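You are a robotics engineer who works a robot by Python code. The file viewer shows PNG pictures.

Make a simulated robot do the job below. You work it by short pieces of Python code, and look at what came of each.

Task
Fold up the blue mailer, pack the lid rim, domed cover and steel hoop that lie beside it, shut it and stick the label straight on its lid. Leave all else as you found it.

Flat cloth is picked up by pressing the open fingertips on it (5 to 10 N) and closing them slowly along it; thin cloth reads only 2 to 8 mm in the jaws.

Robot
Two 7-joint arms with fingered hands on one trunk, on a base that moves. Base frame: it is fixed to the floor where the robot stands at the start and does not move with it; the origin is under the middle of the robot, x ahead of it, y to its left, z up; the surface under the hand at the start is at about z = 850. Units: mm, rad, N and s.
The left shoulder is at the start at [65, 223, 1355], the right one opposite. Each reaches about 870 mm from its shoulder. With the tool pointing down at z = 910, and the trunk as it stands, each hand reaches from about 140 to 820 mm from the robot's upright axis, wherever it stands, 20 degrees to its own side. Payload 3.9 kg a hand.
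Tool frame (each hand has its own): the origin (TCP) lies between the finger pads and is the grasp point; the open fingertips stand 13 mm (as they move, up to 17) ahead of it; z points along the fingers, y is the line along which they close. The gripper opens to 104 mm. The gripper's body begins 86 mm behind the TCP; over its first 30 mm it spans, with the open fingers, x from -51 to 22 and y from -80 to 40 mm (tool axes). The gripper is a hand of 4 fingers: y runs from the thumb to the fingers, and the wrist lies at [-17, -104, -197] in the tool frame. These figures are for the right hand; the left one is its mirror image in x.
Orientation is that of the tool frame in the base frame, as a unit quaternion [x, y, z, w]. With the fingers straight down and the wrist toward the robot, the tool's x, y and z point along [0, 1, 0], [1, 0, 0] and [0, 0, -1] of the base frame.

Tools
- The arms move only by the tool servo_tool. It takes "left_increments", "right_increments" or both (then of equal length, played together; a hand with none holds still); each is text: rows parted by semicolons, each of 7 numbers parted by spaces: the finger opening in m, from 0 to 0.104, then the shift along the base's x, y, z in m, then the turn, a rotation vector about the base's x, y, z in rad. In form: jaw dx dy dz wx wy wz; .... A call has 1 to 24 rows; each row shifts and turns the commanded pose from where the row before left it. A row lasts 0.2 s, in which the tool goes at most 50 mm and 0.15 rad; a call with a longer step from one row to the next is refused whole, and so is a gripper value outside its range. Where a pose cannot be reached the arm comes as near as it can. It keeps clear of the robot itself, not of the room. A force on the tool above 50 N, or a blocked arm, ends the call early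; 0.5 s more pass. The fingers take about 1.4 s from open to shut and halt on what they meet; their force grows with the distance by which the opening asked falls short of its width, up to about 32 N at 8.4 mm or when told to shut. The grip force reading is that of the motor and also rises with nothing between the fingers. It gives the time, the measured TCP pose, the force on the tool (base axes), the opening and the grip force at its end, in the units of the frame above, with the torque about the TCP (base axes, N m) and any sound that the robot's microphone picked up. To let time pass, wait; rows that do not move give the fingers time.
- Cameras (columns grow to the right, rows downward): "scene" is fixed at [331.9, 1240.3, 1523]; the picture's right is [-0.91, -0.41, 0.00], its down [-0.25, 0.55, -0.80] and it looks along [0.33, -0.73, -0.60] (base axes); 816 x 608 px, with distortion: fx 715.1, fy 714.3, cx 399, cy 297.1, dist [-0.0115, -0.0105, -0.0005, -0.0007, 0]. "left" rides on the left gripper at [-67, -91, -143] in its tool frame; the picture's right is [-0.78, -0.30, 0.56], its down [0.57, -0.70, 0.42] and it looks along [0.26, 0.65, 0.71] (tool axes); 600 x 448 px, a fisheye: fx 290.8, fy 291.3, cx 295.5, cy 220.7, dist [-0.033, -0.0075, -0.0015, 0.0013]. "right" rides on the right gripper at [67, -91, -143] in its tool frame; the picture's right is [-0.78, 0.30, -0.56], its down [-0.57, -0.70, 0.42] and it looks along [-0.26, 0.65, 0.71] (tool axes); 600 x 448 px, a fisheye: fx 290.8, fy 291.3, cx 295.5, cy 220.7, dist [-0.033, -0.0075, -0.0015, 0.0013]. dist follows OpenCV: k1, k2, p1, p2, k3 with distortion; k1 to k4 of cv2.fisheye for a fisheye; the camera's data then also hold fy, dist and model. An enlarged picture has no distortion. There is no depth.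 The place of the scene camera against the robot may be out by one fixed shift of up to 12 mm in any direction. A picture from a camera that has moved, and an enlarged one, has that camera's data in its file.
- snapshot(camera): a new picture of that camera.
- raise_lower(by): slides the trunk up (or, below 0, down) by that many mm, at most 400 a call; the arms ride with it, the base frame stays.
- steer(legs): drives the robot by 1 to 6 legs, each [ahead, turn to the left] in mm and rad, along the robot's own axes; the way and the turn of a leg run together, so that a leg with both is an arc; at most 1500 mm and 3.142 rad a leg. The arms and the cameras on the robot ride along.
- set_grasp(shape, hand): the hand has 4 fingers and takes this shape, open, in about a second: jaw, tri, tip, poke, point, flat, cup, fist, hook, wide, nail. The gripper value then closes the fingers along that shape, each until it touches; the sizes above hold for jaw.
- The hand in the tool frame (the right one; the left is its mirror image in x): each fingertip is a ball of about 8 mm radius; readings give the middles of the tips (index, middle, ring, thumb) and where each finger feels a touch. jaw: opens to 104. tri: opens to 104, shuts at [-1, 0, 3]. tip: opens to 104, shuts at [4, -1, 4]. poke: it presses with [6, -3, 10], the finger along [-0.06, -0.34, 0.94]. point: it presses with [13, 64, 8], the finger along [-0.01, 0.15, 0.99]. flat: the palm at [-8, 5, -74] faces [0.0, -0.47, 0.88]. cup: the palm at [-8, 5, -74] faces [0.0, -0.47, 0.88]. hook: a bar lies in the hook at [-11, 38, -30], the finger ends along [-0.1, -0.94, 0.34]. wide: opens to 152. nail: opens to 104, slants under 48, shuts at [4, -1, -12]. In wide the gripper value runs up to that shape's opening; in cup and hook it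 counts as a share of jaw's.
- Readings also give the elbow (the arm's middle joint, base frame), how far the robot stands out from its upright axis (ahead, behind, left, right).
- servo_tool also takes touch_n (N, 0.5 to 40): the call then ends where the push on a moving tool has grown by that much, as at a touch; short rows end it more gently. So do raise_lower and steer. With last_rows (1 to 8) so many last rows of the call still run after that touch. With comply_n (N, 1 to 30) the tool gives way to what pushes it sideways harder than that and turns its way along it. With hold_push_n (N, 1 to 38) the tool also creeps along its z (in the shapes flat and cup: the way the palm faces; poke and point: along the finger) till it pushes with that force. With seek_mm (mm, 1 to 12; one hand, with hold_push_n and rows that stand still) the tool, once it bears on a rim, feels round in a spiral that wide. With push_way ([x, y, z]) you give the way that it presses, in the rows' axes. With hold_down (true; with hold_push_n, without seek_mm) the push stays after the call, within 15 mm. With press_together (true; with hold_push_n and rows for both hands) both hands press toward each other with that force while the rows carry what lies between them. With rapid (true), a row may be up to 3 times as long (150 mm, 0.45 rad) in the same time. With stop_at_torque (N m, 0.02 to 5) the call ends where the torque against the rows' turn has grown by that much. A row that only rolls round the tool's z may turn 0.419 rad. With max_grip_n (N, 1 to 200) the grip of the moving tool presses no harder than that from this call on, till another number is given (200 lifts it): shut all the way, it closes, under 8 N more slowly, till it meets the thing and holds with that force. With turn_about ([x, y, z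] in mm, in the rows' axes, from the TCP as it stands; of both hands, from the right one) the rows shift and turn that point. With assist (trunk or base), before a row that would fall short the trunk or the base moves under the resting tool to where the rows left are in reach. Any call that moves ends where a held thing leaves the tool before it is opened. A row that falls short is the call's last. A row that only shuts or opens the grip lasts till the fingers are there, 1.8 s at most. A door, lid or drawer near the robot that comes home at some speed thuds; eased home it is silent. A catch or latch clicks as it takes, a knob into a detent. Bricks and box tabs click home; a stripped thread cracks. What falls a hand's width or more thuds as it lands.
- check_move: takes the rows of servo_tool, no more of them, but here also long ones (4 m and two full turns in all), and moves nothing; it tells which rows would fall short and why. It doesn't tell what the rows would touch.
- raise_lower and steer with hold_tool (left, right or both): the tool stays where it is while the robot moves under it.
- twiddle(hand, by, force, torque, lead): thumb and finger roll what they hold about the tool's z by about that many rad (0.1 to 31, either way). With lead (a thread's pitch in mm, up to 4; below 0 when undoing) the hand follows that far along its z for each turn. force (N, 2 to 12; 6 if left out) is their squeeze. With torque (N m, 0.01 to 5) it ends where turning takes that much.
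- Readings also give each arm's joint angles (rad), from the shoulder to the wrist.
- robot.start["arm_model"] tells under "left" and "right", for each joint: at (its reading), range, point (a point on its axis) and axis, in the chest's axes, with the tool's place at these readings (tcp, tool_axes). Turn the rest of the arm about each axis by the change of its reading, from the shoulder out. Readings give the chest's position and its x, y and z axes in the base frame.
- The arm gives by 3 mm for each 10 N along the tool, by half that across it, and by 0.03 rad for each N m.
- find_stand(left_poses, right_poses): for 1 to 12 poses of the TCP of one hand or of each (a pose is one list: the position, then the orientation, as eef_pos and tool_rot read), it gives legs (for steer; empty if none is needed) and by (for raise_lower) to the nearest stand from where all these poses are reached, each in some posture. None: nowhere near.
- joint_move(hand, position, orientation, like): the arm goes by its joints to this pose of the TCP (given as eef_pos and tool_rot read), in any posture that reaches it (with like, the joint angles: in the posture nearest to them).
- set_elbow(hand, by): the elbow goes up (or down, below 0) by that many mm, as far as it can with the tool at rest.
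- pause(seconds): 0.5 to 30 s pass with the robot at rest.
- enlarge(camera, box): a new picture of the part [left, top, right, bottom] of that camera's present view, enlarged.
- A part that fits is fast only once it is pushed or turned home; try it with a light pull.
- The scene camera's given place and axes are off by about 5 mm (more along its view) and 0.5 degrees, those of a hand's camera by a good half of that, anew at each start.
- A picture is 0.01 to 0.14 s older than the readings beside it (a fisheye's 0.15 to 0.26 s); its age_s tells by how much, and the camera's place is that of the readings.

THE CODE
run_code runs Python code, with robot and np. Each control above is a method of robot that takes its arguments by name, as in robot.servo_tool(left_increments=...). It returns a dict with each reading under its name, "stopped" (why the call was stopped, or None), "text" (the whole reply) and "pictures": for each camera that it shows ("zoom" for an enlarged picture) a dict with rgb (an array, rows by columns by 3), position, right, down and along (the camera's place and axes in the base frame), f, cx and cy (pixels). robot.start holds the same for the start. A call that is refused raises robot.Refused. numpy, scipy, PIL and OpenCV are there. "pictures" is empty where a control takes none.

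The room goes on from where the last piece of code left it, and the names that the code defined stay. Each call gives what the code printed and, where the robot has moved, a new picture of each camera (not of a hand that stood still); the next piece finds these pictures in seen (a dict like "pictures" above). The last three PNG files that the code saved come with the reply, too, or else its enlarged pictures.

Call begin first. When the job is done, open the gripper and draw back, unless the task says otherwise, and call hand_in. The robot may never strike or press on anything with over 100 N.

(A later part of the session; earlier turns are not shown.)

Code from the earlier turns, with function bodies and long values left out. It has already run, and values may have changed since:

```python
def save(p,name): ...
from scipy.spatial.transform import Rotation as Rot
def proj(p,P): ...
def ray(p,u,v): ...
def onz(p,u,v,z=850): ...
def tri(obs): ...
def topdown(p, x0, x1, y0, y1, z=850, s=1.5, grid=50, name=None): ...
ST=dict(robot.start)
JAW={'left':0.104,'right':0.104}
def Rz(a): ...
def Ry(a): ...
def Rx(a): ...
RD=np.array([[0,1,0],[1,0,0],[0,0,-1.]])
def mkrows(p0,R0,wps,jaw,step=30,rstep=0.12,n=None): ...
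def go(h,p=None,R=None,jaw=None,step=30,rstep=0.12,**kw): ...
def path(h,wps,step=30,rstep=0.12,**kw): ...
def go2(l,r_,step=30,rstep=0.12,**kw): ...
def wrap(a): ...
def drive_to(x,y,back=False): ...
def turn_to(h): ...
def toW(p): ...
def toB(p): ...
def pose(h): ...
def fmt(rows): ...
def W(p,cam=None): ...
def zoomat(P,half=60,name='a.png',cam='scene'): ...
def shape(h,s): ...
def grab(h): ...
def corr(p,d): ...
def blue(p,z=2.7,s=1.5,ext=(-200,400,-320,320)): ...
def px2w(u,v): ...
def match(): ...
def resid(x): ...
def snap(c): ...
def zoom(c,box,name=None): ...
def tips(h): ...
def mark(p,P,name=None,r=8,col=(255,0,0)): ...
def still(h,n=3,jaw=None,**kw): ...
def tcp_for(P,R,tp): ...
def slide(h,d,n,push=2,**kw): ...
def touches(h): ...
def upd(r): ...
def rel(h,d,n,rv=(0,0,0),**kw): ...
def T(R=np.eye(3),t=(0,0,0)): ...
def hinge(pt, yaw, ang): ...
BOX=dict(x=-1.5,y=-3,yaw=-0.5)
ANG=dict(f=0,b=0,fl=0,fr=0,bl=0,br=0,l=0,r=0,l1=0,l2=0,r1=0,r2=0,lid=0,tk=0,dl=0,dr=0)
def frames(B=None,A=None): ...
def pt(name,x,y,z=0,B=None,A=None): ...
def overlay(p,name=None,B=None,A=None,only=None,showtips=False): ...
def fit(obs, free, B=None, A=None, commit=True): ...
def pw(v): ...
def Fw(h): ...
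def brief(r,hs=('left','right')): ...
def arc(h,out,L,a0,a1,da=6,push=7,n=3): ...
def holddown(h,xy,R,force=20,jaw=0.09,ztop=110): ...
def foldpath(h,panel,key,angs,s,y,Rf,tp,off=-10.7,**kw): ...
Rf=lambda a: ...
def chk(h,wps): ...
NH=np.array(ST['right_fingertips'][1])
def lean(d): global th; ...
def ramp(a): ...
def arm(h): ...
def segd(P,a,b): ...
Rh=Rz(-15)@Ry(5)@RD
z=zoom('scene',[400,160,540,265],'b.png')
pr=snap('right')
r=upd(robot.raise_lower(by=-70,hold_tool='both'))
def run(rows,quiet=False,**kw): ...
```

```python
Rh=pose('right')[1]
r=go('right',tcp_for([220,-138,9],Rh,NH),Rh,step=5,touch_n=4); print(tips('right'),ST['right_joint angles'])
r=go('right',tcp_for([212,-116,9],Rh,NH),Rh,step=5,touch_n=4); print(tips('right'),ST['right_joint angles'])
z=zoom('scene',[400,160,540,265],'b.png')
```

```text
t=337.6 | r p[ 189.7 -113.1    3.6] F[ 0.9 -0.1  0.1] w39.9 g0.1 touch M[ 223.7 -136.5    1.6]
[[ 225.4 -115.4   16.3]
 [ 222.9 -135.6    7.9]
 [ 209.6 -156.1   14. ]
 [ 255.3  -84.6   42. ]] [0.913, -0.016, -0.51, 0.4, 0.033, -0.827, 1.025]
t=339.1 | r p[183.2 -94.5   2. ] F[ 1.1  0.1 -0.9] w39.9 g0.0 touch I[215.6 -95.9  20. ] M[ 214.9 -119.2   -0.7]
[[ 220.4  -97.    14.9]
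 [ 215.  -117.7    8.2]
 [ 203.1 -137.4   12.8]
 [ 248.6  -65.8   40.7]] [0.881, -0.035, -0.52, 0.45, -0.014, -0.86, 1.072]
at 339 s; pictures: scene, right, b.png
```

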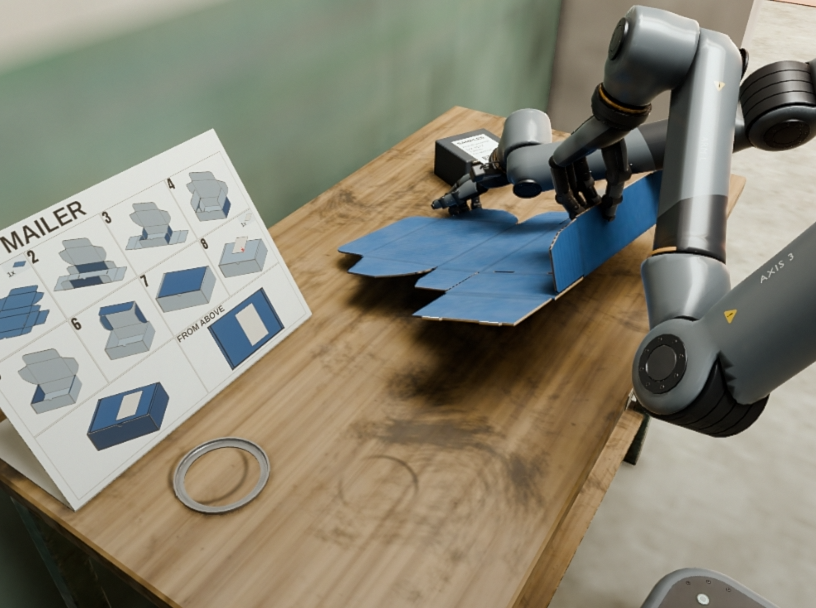

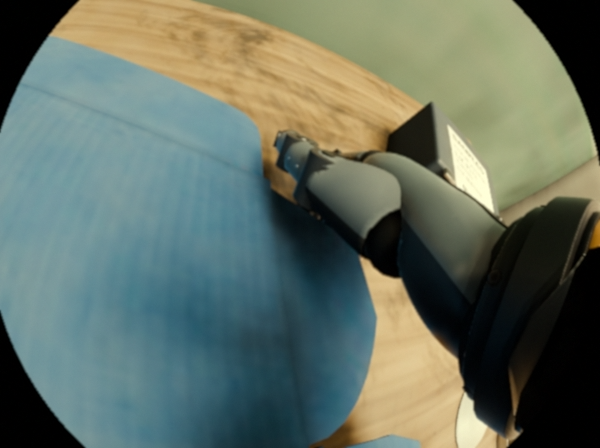

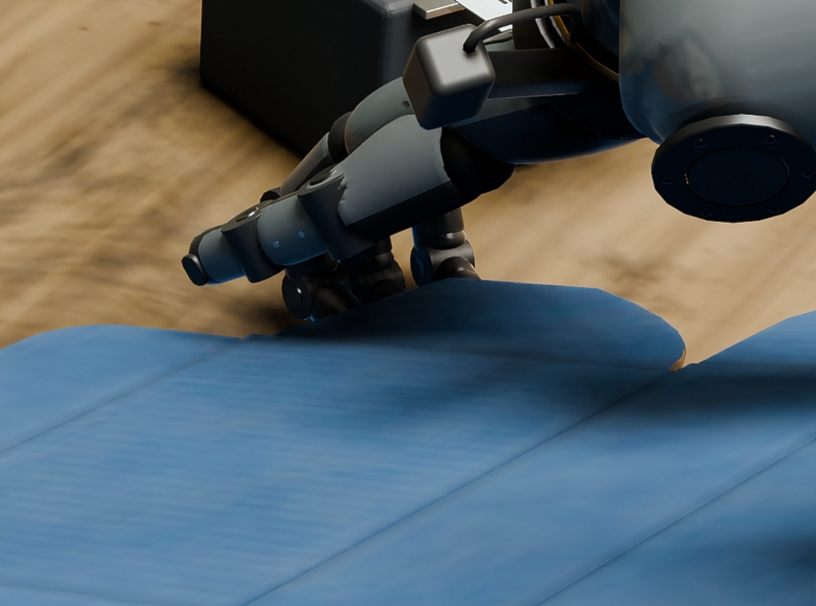

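```python
print(arm('right'))
r=upd(robot.set_elbow(hand='right',by=60)); brief(r); print(arm('right'),ST['right_joint angles'])
z=zoom('scene',[330,140,690,410],'b.png'); pr=snap('right'); pl=snap('left'); save(pl,'a.png'); save(pr,'c.png')
```

```text
(array([ 94.6, -87.5, 207. ]), array([-223.9, -174.3,  321.2]))
t=341.2 | l p[-108.1   49.4  214.3] F[ 0.   0.  -0.7] w0.6 g18.2 touch I[-109.6   40.9  211.3] M[-110.2   58.9  211.7] R[-112.5   78.8  213.3] T[-111.9   49.2  214. ] | r p[183.5 -94.6   2.1] F[-0.3  0.5  1.8] w39.9 g0.0 touch I[220.6 -97.5  23.2] M[ 213.8 -118.9    0.6]
(array([ 94.9, -87.7, 207.1]), array([-181.6, -224. ,  374.4])) [1.161, 0.265, -1.777, 0.73, 0.955, -0.749, 1.553]
at 341 s; pictures: scene, b.png, a.png, c.png
```

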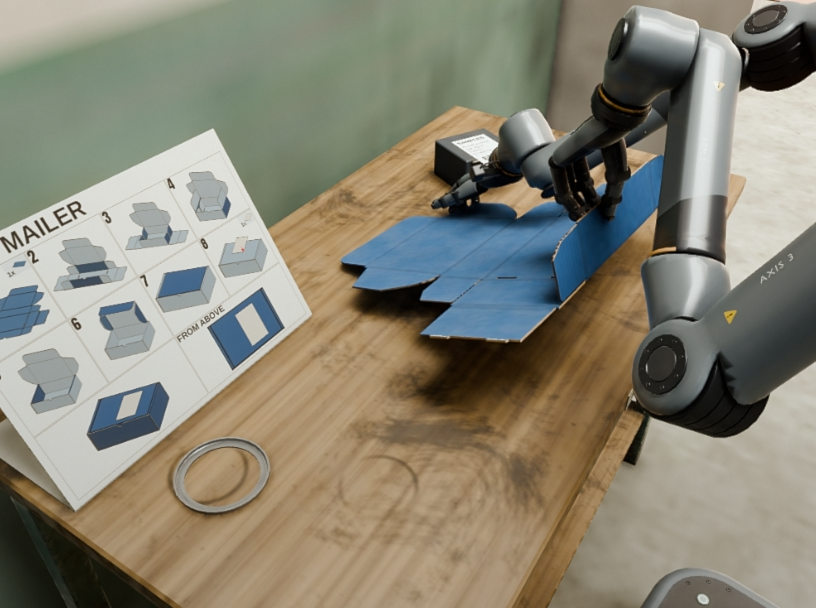

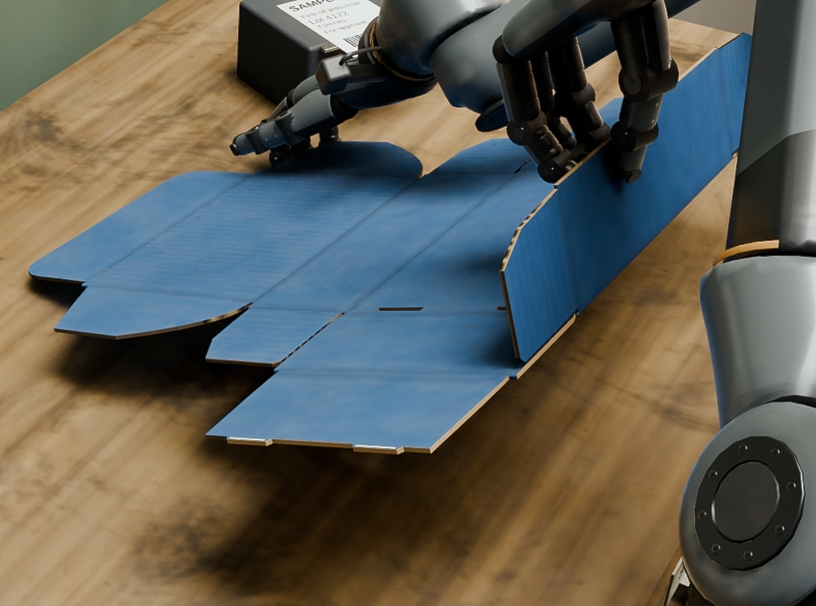

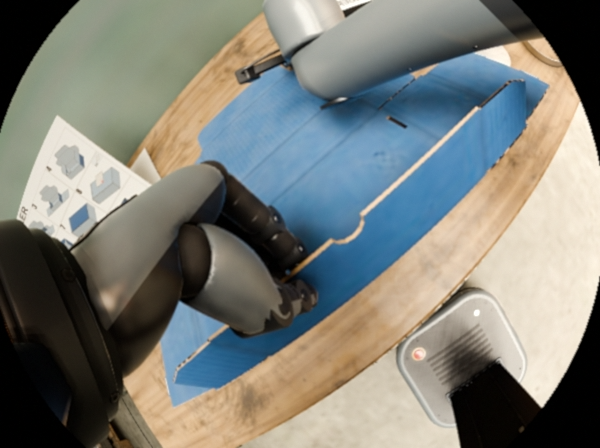

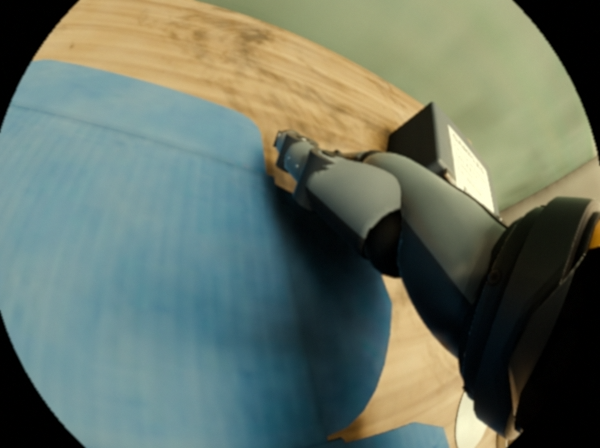

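```python
r=rel('right',[-13,3,1],4,touch_n=4); print(tips('right'),arm('right'))
r=path('left',[ramp(a) for a in (17,14,11,8)],step=10); brief(r,('right',))
z=zoom('scene',[330,140,690,410],'b.png')
```

```text
t=342.5 | r p[169.3 -92.7   1. ] F[ 1.4 -0.4  0.1] w40.0 g0.0 touch I[215.9 -97.   22.6] M[ 202.2 -115.5   -0.9]
[[ 207.3  -95.    13. ]
 [ 201.1 -116.     7.3]
 [ 189.2 -135.7   11.7]
 [ 234.8  -64.1   39.5]] (array([ 81.3, -85.9, 206.2]), array([-181.8, -243.3,  378.2]))
t=345.4 | l p[-143.2   45.1  121.1] F[-1.4  0.4  0.1] w0.0 g17.8 touch I[-142.6   37.   118.1] M[-145.3   55.6  117.8] R[-147.1   73.4  121.2] T[-147.7   46.6  118.6]
t=345.4 | r p[170.2 -92.3   1.6] F[ 1.  -0.8  1.1] w40.1 g0.1 touch I[216.  -97.3  23.5] M[ 202.1 -116.5   -0.5] R[ 206.8 -135.4   24.8]
at 345 s; pictures: scene, right, left, b.png
```

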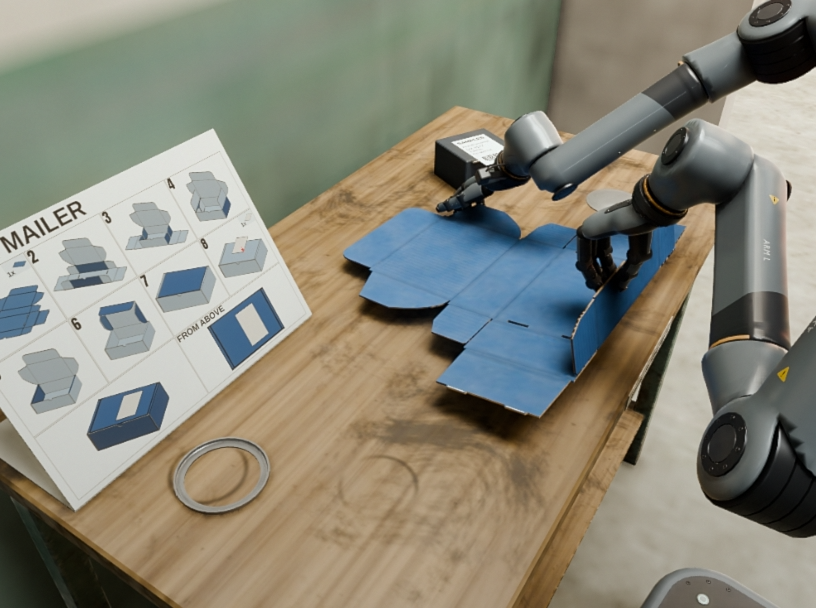

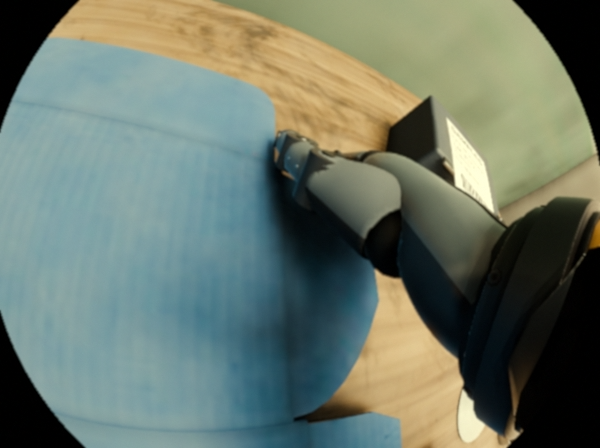

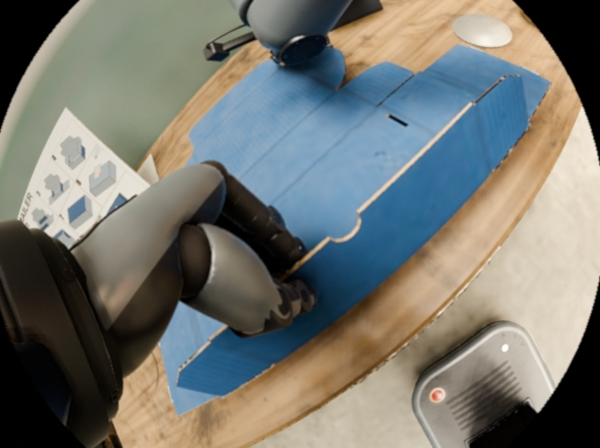

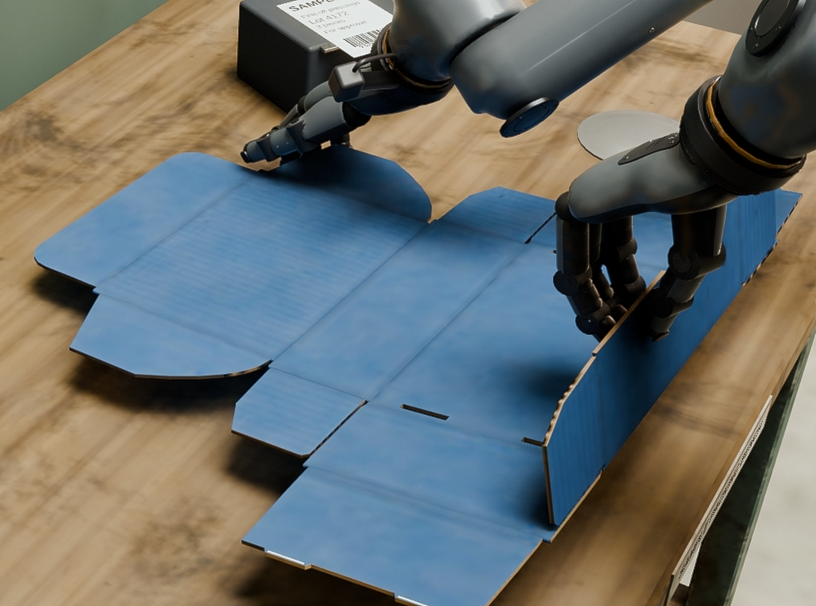

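```python
p_,R_=ramp(0)
r=path('left',[ramp(5),ramp(2.5),(p_+[1,0,-1],R_)],step=6,touch_n=3); brief(r,('right',))
still('left',3,jaw=0.04,quiet=True)
rel('left',[0,0,60],3,quiet=True); brief(ST,('right',))
z=zoom('scene',[330,160,730,460]); overlay(z,'b.png',A={'b':6})
```

```text
t=348.9 STOP:stopped in row 12 (left hand): the force on the tool changed by as much as was asked; the commanded  | l p[-156.5   44.6   63. ] F[-1.7  0.4  0.8] w0.1 g18.1 touch I[-155.1   37.    60.2] M[-158.3   54.2   60.4] R[-160.3   74.4   62.7] T[-159.9   45.7   60.7]
t=348.9 STOP:stopped in row 12 (left hand): the force on the tool changed by as much as was asked; the commanded  | r p[170.2 -92.3   1.4] F[ 1.9 -0.9 -0.9] w40.1 g0.0 touch I[217.1 -97.7  24.8] R[ 206.8 -135.9   25.8]
t=352.1 | r p[170.1 -92.2   1.3] F[ 0.8 -0.1 -0.3] w40.1 g0.1 | arm_model={'left': {'at': [-0.26634, 0.53861, -0.10891, 2.50909, 0.28344, -1.49592, 0.42935], 'range': [[-1.15192, 2.96706], [-0.40143, 2.56563], [-2.56563, 2.56563], [0.03491, 2.51327], [-2.86234, 2.86234], [-2.00713, 2.00713], [-3.00197, 3.00197]], 'point': [[69.8, 153.5, 0.1], [64.4, 222.8, 0.8], [42.2, 266.4, -70.9], [18.9, 367.7, -247.1], [121.1, 330.9, -216.0], [319.9, 290.7, -87.9], [353.0, 290.7, -131.9]], 'axis': [[0.0, -0.9553, -0.2955], [0.9648, 0.0778, -0.2513], [0.2556, -0.5028, 0.8258], [-0.1666, -0.8643, -0.4746], [-0.7692, 0.4151, -0.4858], [-0.3325, -0.9092, -0.2505], [-0.6018, 0.0, 0.7987]], 'slides': [False, False, False, False, False, False, False], 'tcp': [424.3, 273.8, -284.5], 'tool_axes': [[0.0, 1.0, 0.0], [1.0, 0.0, 0.0], [0.0, 0.0, -1.0]]}, 'right': {'at': [0.45745, 0.69918, -0.82816, 1.82125, 0.26826, -1.20532, 1.01281], 'range': [[-1.15192, 2.96706], [-0.40143, 2.56563], [-2.56563, 2.56563], [0.03491, 2.51327], [-2.86234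, 2.86234], [-2.00713, 2.00713], [-3.00197, 3.00197]], 'point': [[69.8, -153.6, 0.1], [78.9, -222.5, 2.1], [114.2, -275.9, -56.5], [218.5, -380.8, -197.8], [302.1, -307.2, -217.2], [485.1, -156.0, -183.0], [518.2, -156.0, -227.0]], 'axis': [[0.0, -0.9553, 0.2955], [-0.8971, -0.1305, -0.4221], [0.4071, -0.6155, -0.6749], [0.5447, -0.4295, 0.7203], [0.6095, 0.7927, 0.0118], [0.6779, -0.5288, 0.5107], [0.6018, 0.0002, -0.7987]], 'slides': [False, False, False, False, False, False, False], 'tcp': [589.5, -139.2, -379.6], 'tool_axes': [[-0.0008, 1.0, -0.0004], [1.0, 0.0008, -0.0001], [-0.0001, -0.0004, -1.0]]}} | right_hold=20 | left_hold=30 | right hand out of reach, approached as far as the arm can=row 1
at 352 s; pictures: scene, left, b.png
```

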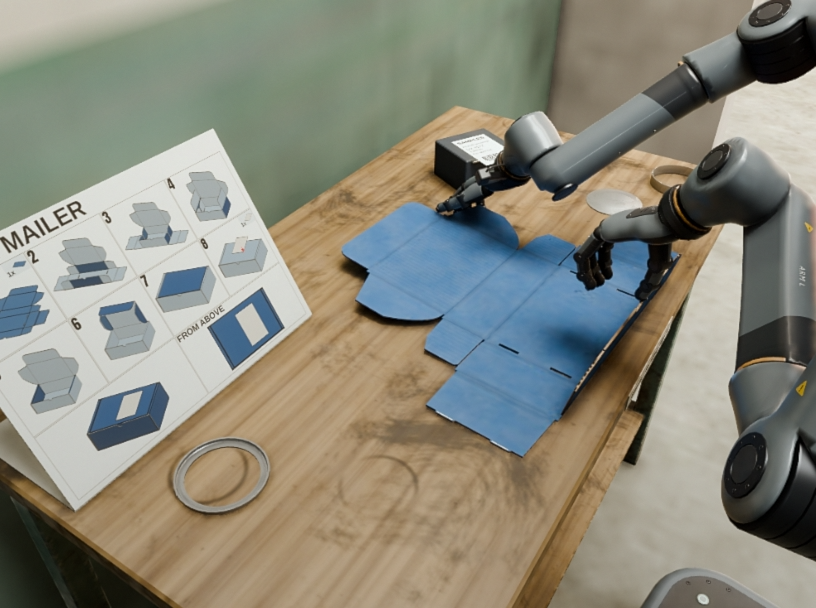

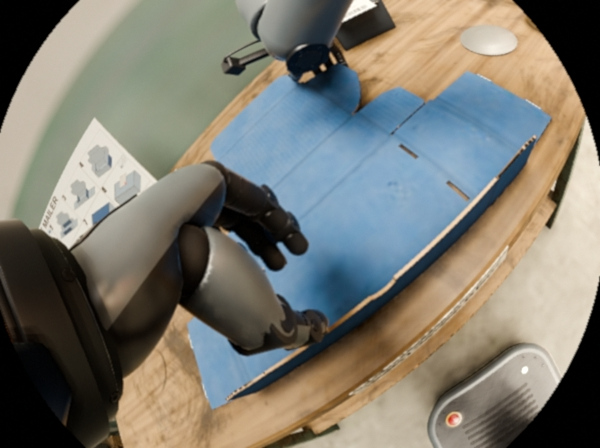

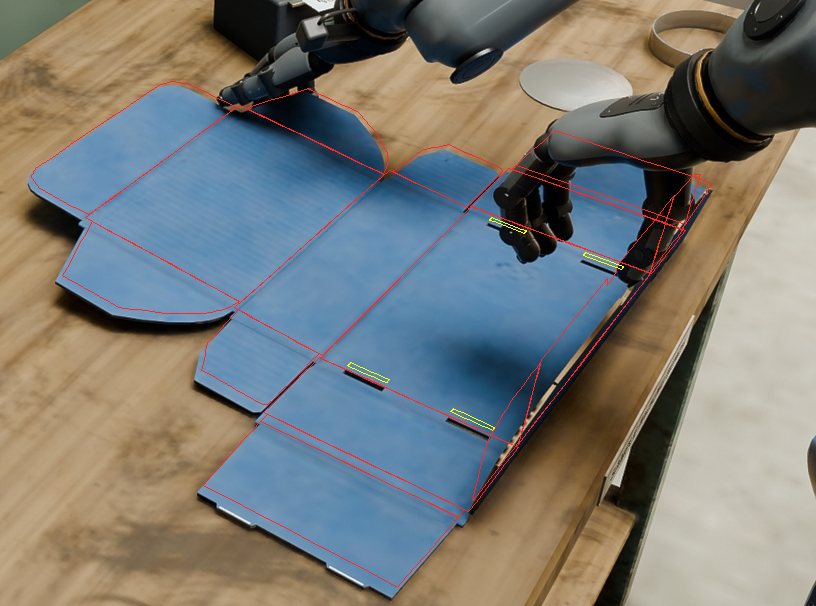

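```python
fit([(z,(198,494),'l2',(73,-71)),(z,(392,598),'l2',(73,71)),(z,(583,262),'base',(-25,-113.5))],['x','y','yaw'])
fit([(z,(555,383),'f',(75,-117))],['f'])
def bx(x,y,z=0): return Rz(BOX['yaw'])@np.array([x,y,z],float)+[BOX['x'],BOX['y'],0]
def bR(R): return Rz(BOX['yaw'])@R
holddown('left',bx(5,25),bR(Rz(-80)@RD),force=25,jaw=0.1,ztop=125)
pR0,RR0=pose('right'); hp=pt('b',0,0); ax=Rz(BOX['yaw'])@np.array([0,1.,0])
C0=np.array([205,-110,22.]); Cl=RR0.T@(C0-pR0)
def hookpose(a,fr=0.6,dr=0):
    Q=Rot.from_rotvec(-ax*np.radians(a)).as_matrix(); R=Rot.from_rotvec(-ax*np.radians(a*fr)).as_matrix()@RR0
    d=C0-hp; u=d-ax*(d@ax); u/=np.linalg.norm(u)
    return (hp+Q@(d-u*dr)-R@Cl,R)
for a in ([3,6,10],[15,20]):
    r=path('right',[hookpose(x,dr=min(x,10)*0.3) for x in a],step=10,touch_n=8)
z=zoom('scene',[330,100,730,400],'b.png')
```

```text
{'x': np.float64(-80.7), 'y': np.float64(14.2), 'yaw': np.float64(4.7)} res [0.7 0.4 0.8]
{'f': np.float64(77.9)} res [2.7]
t=358.0 STOP:stopped in row 5 (left hand): the force on the tool changed by as much as was asked; the commanded p | l p[-75.6  38.8  14.8] F[0.1 0.3 0.3] w93.5 g0.0
t=359.5 | l p[-74.1  38.1  14.1] F[-2.6  3.2 17.4] w93.7 g0.0 touch M[-49.8 -17.    5. ] T[-89.   95.7   3.8] | left_hold=25
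t=361.3 | r p[161.2 -91.2  35.1] F[ 3.7 -1.8 -0.2] w39.8 g0.1 touch I[206.2 -95.8  62.7] T[225.9 -57.   71.4] | left_hold=25
t=363.0 | r p[149.9 -92.7  60.8] F[3.2 0.  0.3] w39.8 g0.1 touch I[191.3 -97.8  93.6] T[210.4 -58.7 103. ] | left_hold=25
at 363 s; pictures: scene, right, left, b.png
```

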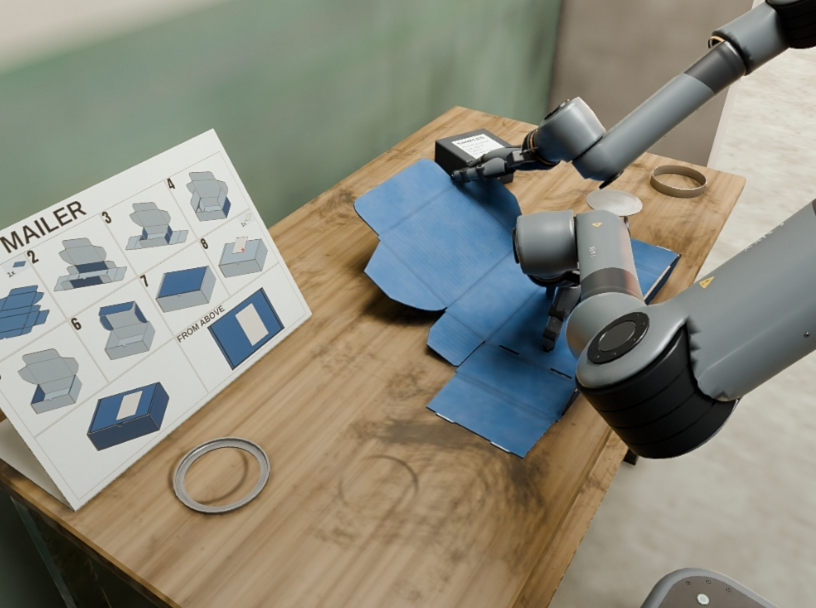

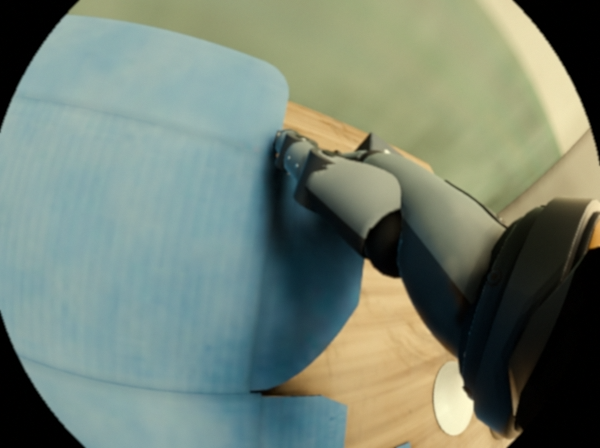

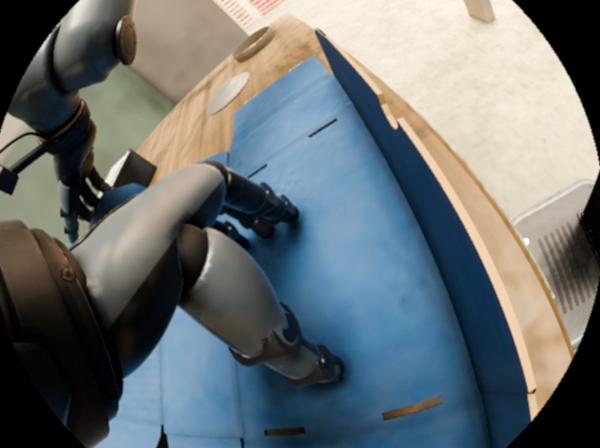

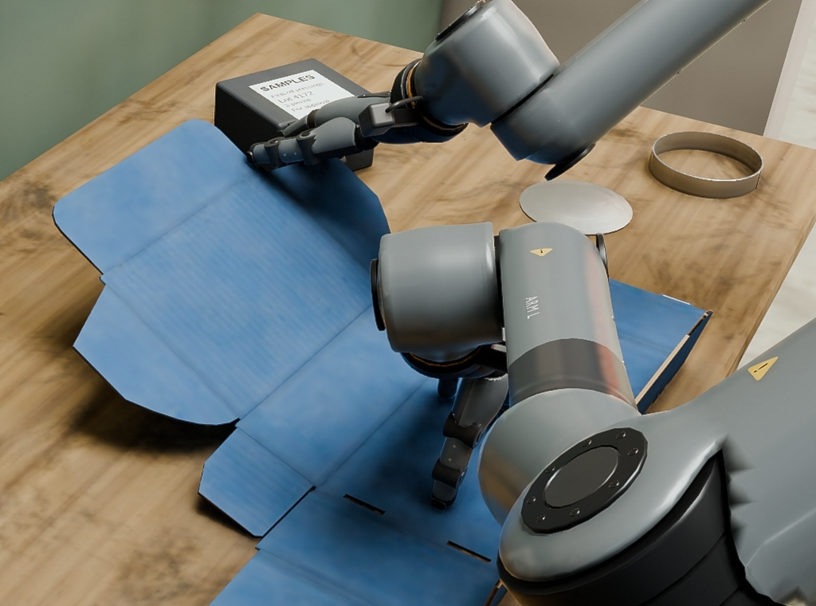

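```python
def hookpose(a,b,dr=3):
    Q=Rot.from_rotvec(-ax*np.radians(a)).as_matrix(); R=Rot.from_rotvec(-ax*np.radians(b)).as_matrix()@Rx(min(8,(a-20)*0.8))@RR0
    d=C0-hp; u=d-ax*(d@ax); u/=np.linalg.norm(u)
    return (hp+Q@(d-u*dr)-R@Cl,R)
for seq in ([(25,18),(30,24)],[(35,28),(40,32)],[(45,35),(50,38)]):
    r=path('right',[hookpose(*x) for x in seq],step=10,touch_n=8)
    if r['stopped']: break
z=zoom('scene',[330,60,730,360],'b.png')
```

```text
t=366.7 | r p[139.4 -92.8  86.5] F[ 0.6  0.7 -2.1] w39.7 g0.0 touch I[163.5 -97.  118. ] | left_hold=25
t=368.4 | r p[122.  -94.2 111.4] F[ 0.8  0.1 -0.6] w40.0 g0.0 touch I[141.6 -99.5 145. ] | left_hold=25
t=370.2 | r p[ 98.2 -94.4 128.8] F[ 1.  -0.9 -0.5] w40.0 g0.1 touch I[114.2 -99.6 163.9] T[130.  -65.8 199.1] | left_hold=25
at 370 s; pictures: scene, right, b.png
```

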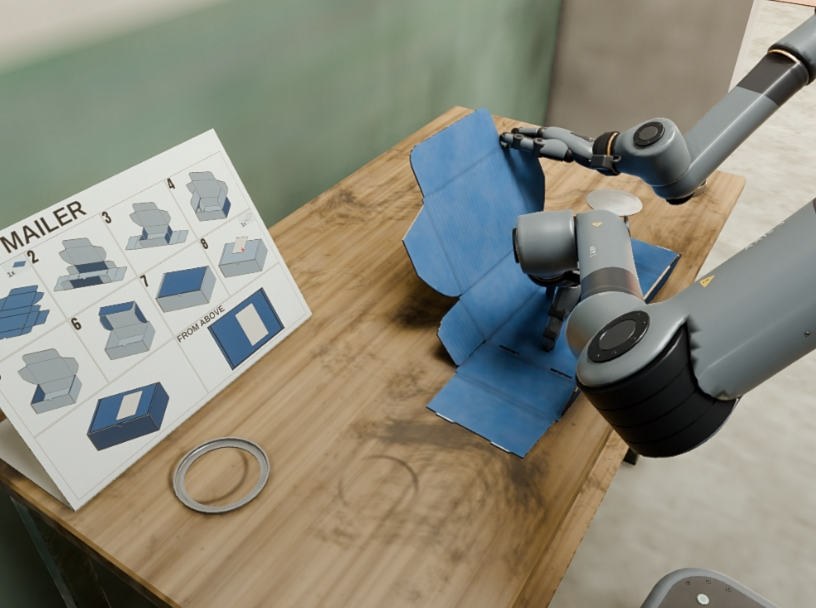

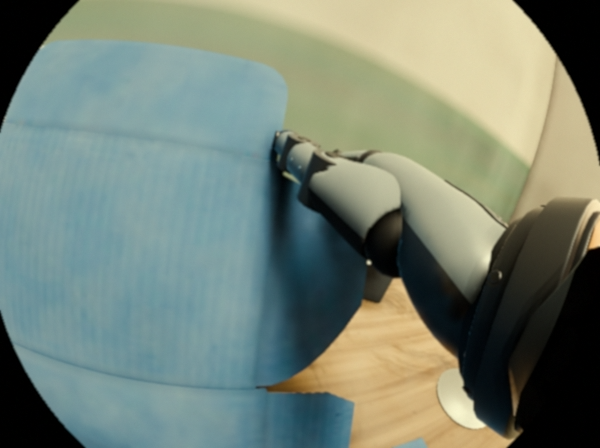

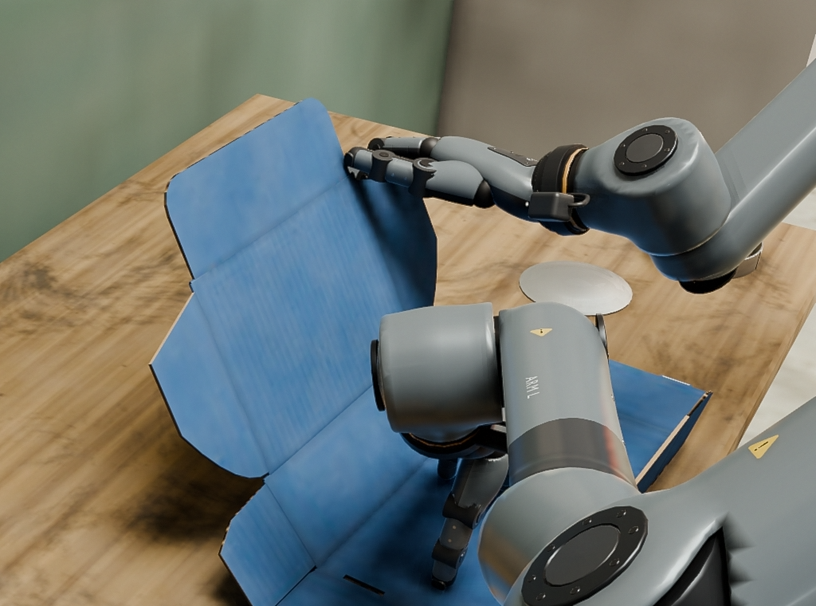

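```python
fit([(z,(264,478),'b',(76.5,109)),(z,(191,283),'lid',(148,109))],['b','lid'],A={'b':45})
r=path('right',[hookpose(*x) for x in [(55,42),(60,46),(65,50)]],step=10,touch_n=8)
r=path('right',[hookpose(*x) for x in [(55,42),(45,35),(35,28),(28,22)]],step=10)
z=zoom('scene',[330,60,730,360],'b.png')
```

```text
{'b': np.float64(42.2), 'lid': np.float64(21.5)} res [3.3 0.1]
t=374.6 | r p[ 61.9 -97.7 151.5] F[ 0.7 -0.4 -3.1] w39.9 g0.0 touch I[  69.4 -103.2  188.2] T[ 78.2 -71.3 226.2] | left_hold=25
t=378.3 | r p[145.3 -93.4  80.8] F[-0.2  0.9 -0.6] w40.1 g0.1 touch I[ 179.  -101.6  120. ] | left_hold=25
at 378 s; pictures: scene, right, b.png
```

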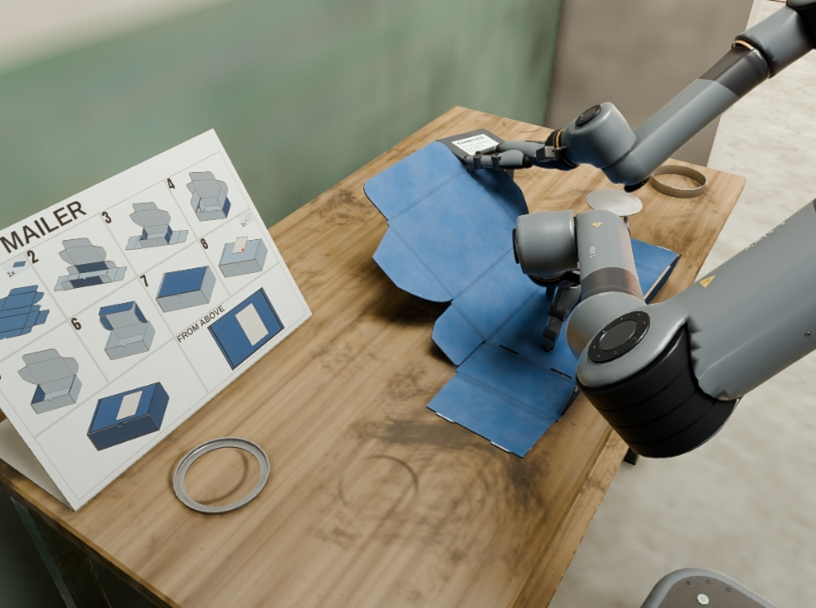

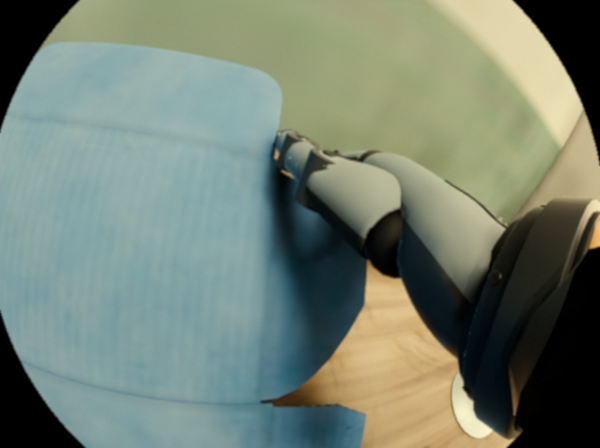

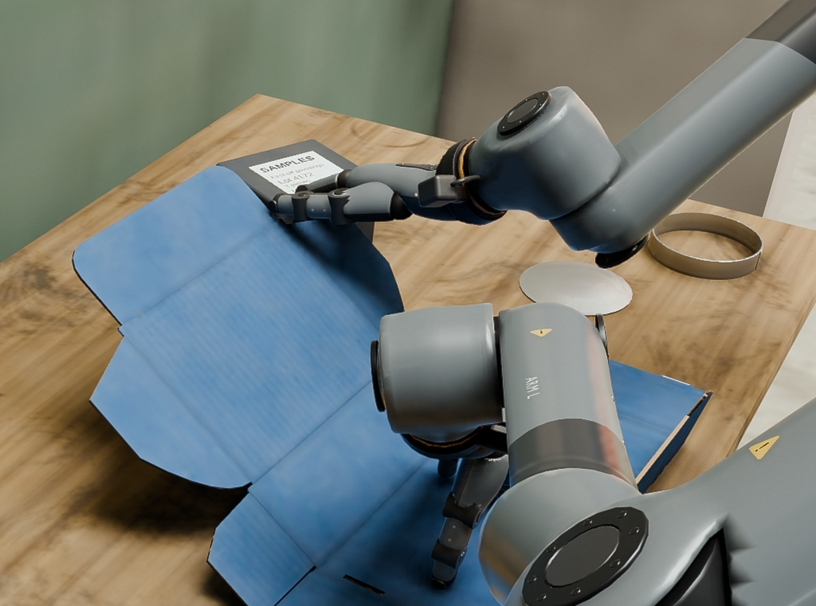

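```python
r=path('right',[hookpose(26,20,dr=-22)],step=8,touch_n=5)
r=rel('right',[0,-60,25],4,touch_n=5)
r=rel('right',[-40,-80,60],5)
z=zoom('scene',[330,100,730,400]); overlay(z,'b.png',A={'b':25,'lid':0})
```

```text
t=381.7 | r p[166.1 -89.1  89.9] F[ 0.4 -0.1  0.6] w40.1 g0.1 | left_hold=25
t=384.9 | r p[ 165.2 -149.3  113.9] F[ 0.8  0.6 -0.8] w40.1 g0.1 | left_hold=25
t=386.5 | r p[ 125.9 -231.4  174.2] F[ 0.2  0.5 -0.2] w40.1 g0.0 | left_hold=25
at 387 s; pictures: scene, right, b.png
```

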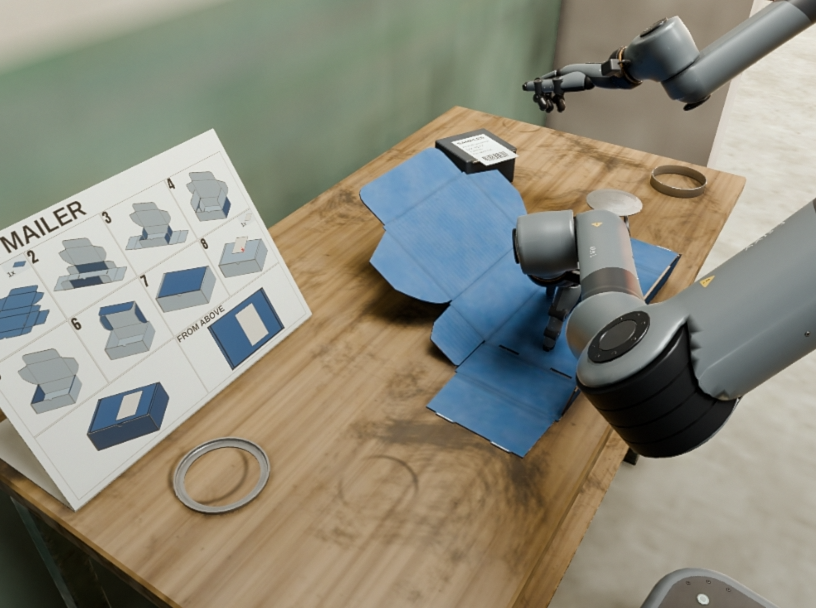

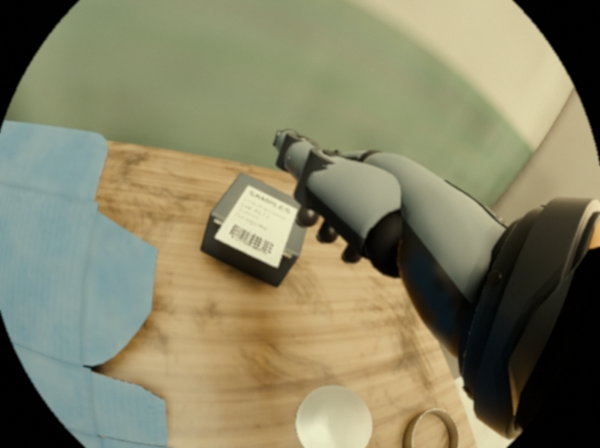

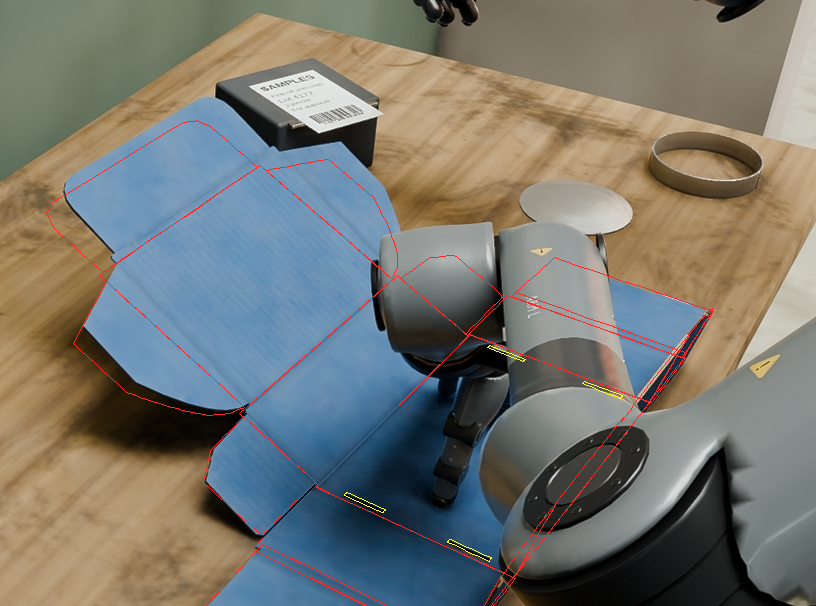

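```python
fit([(z,(248,407),'b',(76.5,109)),(z,(112,258),'lid',(148,109))],['b','lid'],A={'b':25})
shape('right','jaw')
go('right',[100,-260,190],bR(Ry(20)@RD),jaw=0.06)
MT=np.array(ST['right_fingertips'][1]); print(ST['right_fingertips'])
def lidpush(b,l,tilt,off=-11.5,sl=103,yy=-150):
    R=bR(Ry(tilt)@RD); return (tcp_for(pt('lid',sl,yy,off,A={'b':b,'lid':l}),R,MT),R)
b0,l0=ANG['b'],ANG['lid']
w1=lidpush(b0,l0,22,off=-24,sl=112,yy=-230); w2=lidpush(b0,l0,22,off=-24,sl=112)
print(w1[0],w2[0]); chk('right',[w1,w2,lidpush(50,20,10),lidpush(75,20,0)])
```

```text
{'b': np.float64(26.4), 'lid': np.float64(6.6)} res [0.9 1.2]
right jaw [[12.1, 58.8, 3.1], [-10.9, 59.7, 4.4], [-35.8, 59.1, 0.2], [7.3, -57.0, 2.5]] 99.4 None
t=391.3 | r p[  99.1 -260.3  191. ] F[0.1 0.1 1.2] w59.4 g0.0 | left_hold=25
[[10.0, 38.5, 4.2], [-10.6, 38.1, 3.5], [-33.3, 36.9, -0.1], [-0.3, -37.2, 3.7]]
[ 154.1 -186.6   95.2] [ 147.5 -106.9   95.2]
every row is in reach
right fingertips at the last pose, as now bent (base frame): [[517.0, 212.0, 1029.0], [513.0, 192.0, 1029.0], [508.0, 170.0, 1033.0], [441.0, 219.0, 1030.0]]
at 391 s; pictures: scene, right
```

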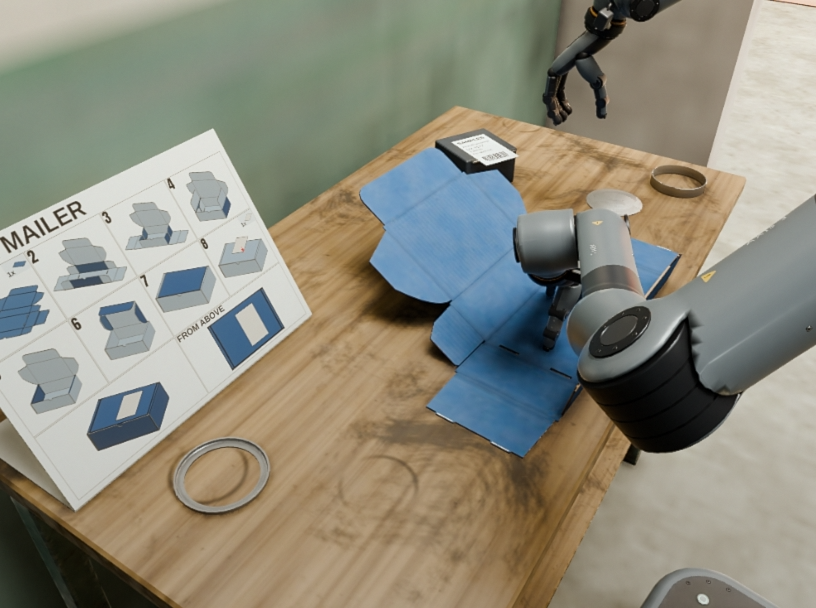

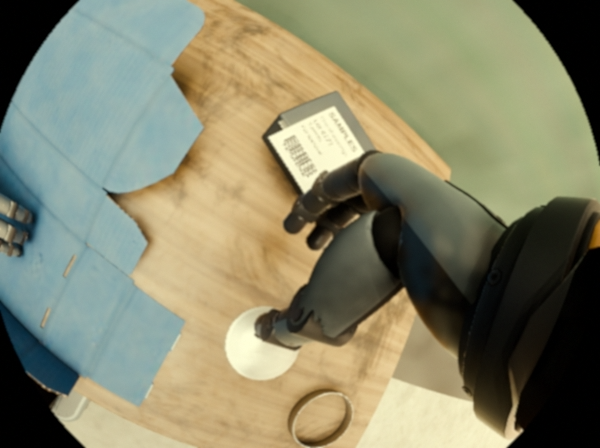

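```python
wa=lidpush(b0,l0,18,off=40,sl=140,yy=-185); wb=lidpush(b0,l0,18,off=-20,sl=136,yy=-185); wc=lidpush(b0,l0,22,off=-24,sl=112,yy=-180)
r=path('right',[wa],step=25)
r=path('right',[wb,wc,w2],step=12,touch_n=3); print(tips('right'))
z=zoom('scene',[380,80,600,245],'b.png')
```

```text
t=395.0 | r p[ 137.6 -142.1  162.1] F[-0.3  0.   0.2] w59.4 g0.1 | left_hold=25
t=400.1 | r p[ 149.7 -108.8   93.6] F[-0.6  0.1  0.6] w59.4 g0.0 | left_hold=25
[[ 182.9  -95.9   75.4]
 [ 184.5 -116.5   76.1]
 [ 186.6 -139.1   79.8]
 [ 114.  -112.1  104.1]]
at 400 s; pictures: scene, right, b.png
```

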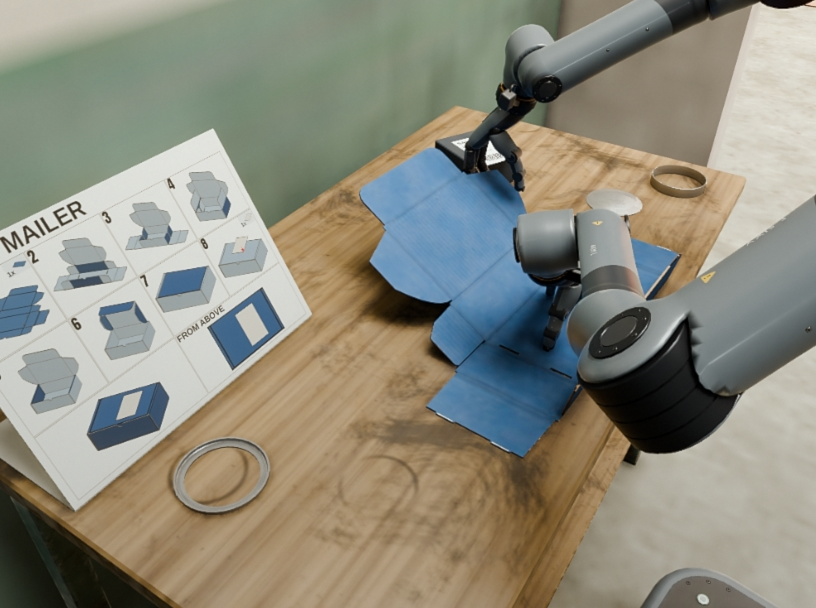

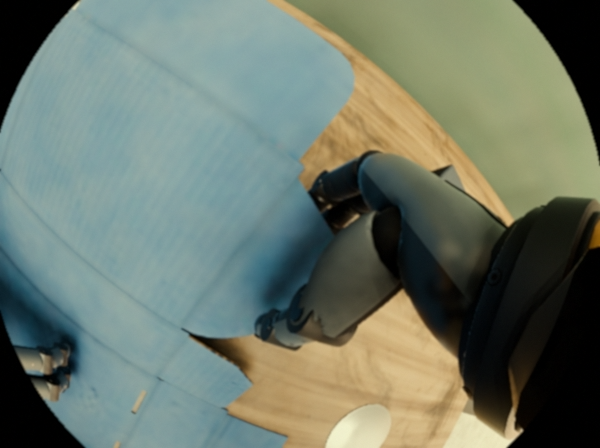

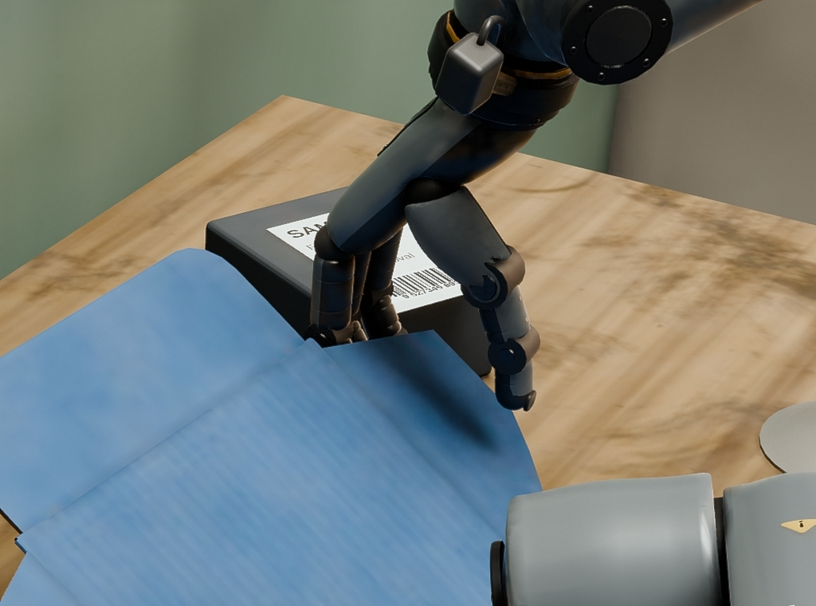

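```python
for seq in ([(28,9,22,-18,108),(32,13,20,-14,105),(38,17,18,-12,103)],[(46,19,14),(55,20,10),(65,20,6),(75,20,3)]):
    r=path('right',[lidpush(*x) for x in seq],step=12,touch_n=8)
    if r['stopped']: break
z=zoom('scene',[380,20,780,320]); overlay(z,'b.png',A={'b':75,'lid':20})
```

```text
t=405.5 | r p[  97.3 -110.2  144.2] F[ 1.7 -0.6  0.1] w59.6 g0.0 touch I[140.7 -92.8 164.3] | left_hold=25
t=411.5 | r p[  -7.4 -119.1  185. ] F[ 0.3 -0.2 -1.3] w58.6 g0.0 touch I[  22.1 -105.6  179. ] | left_hold=25
at 412 s; pictures: scene, right, b.png
```

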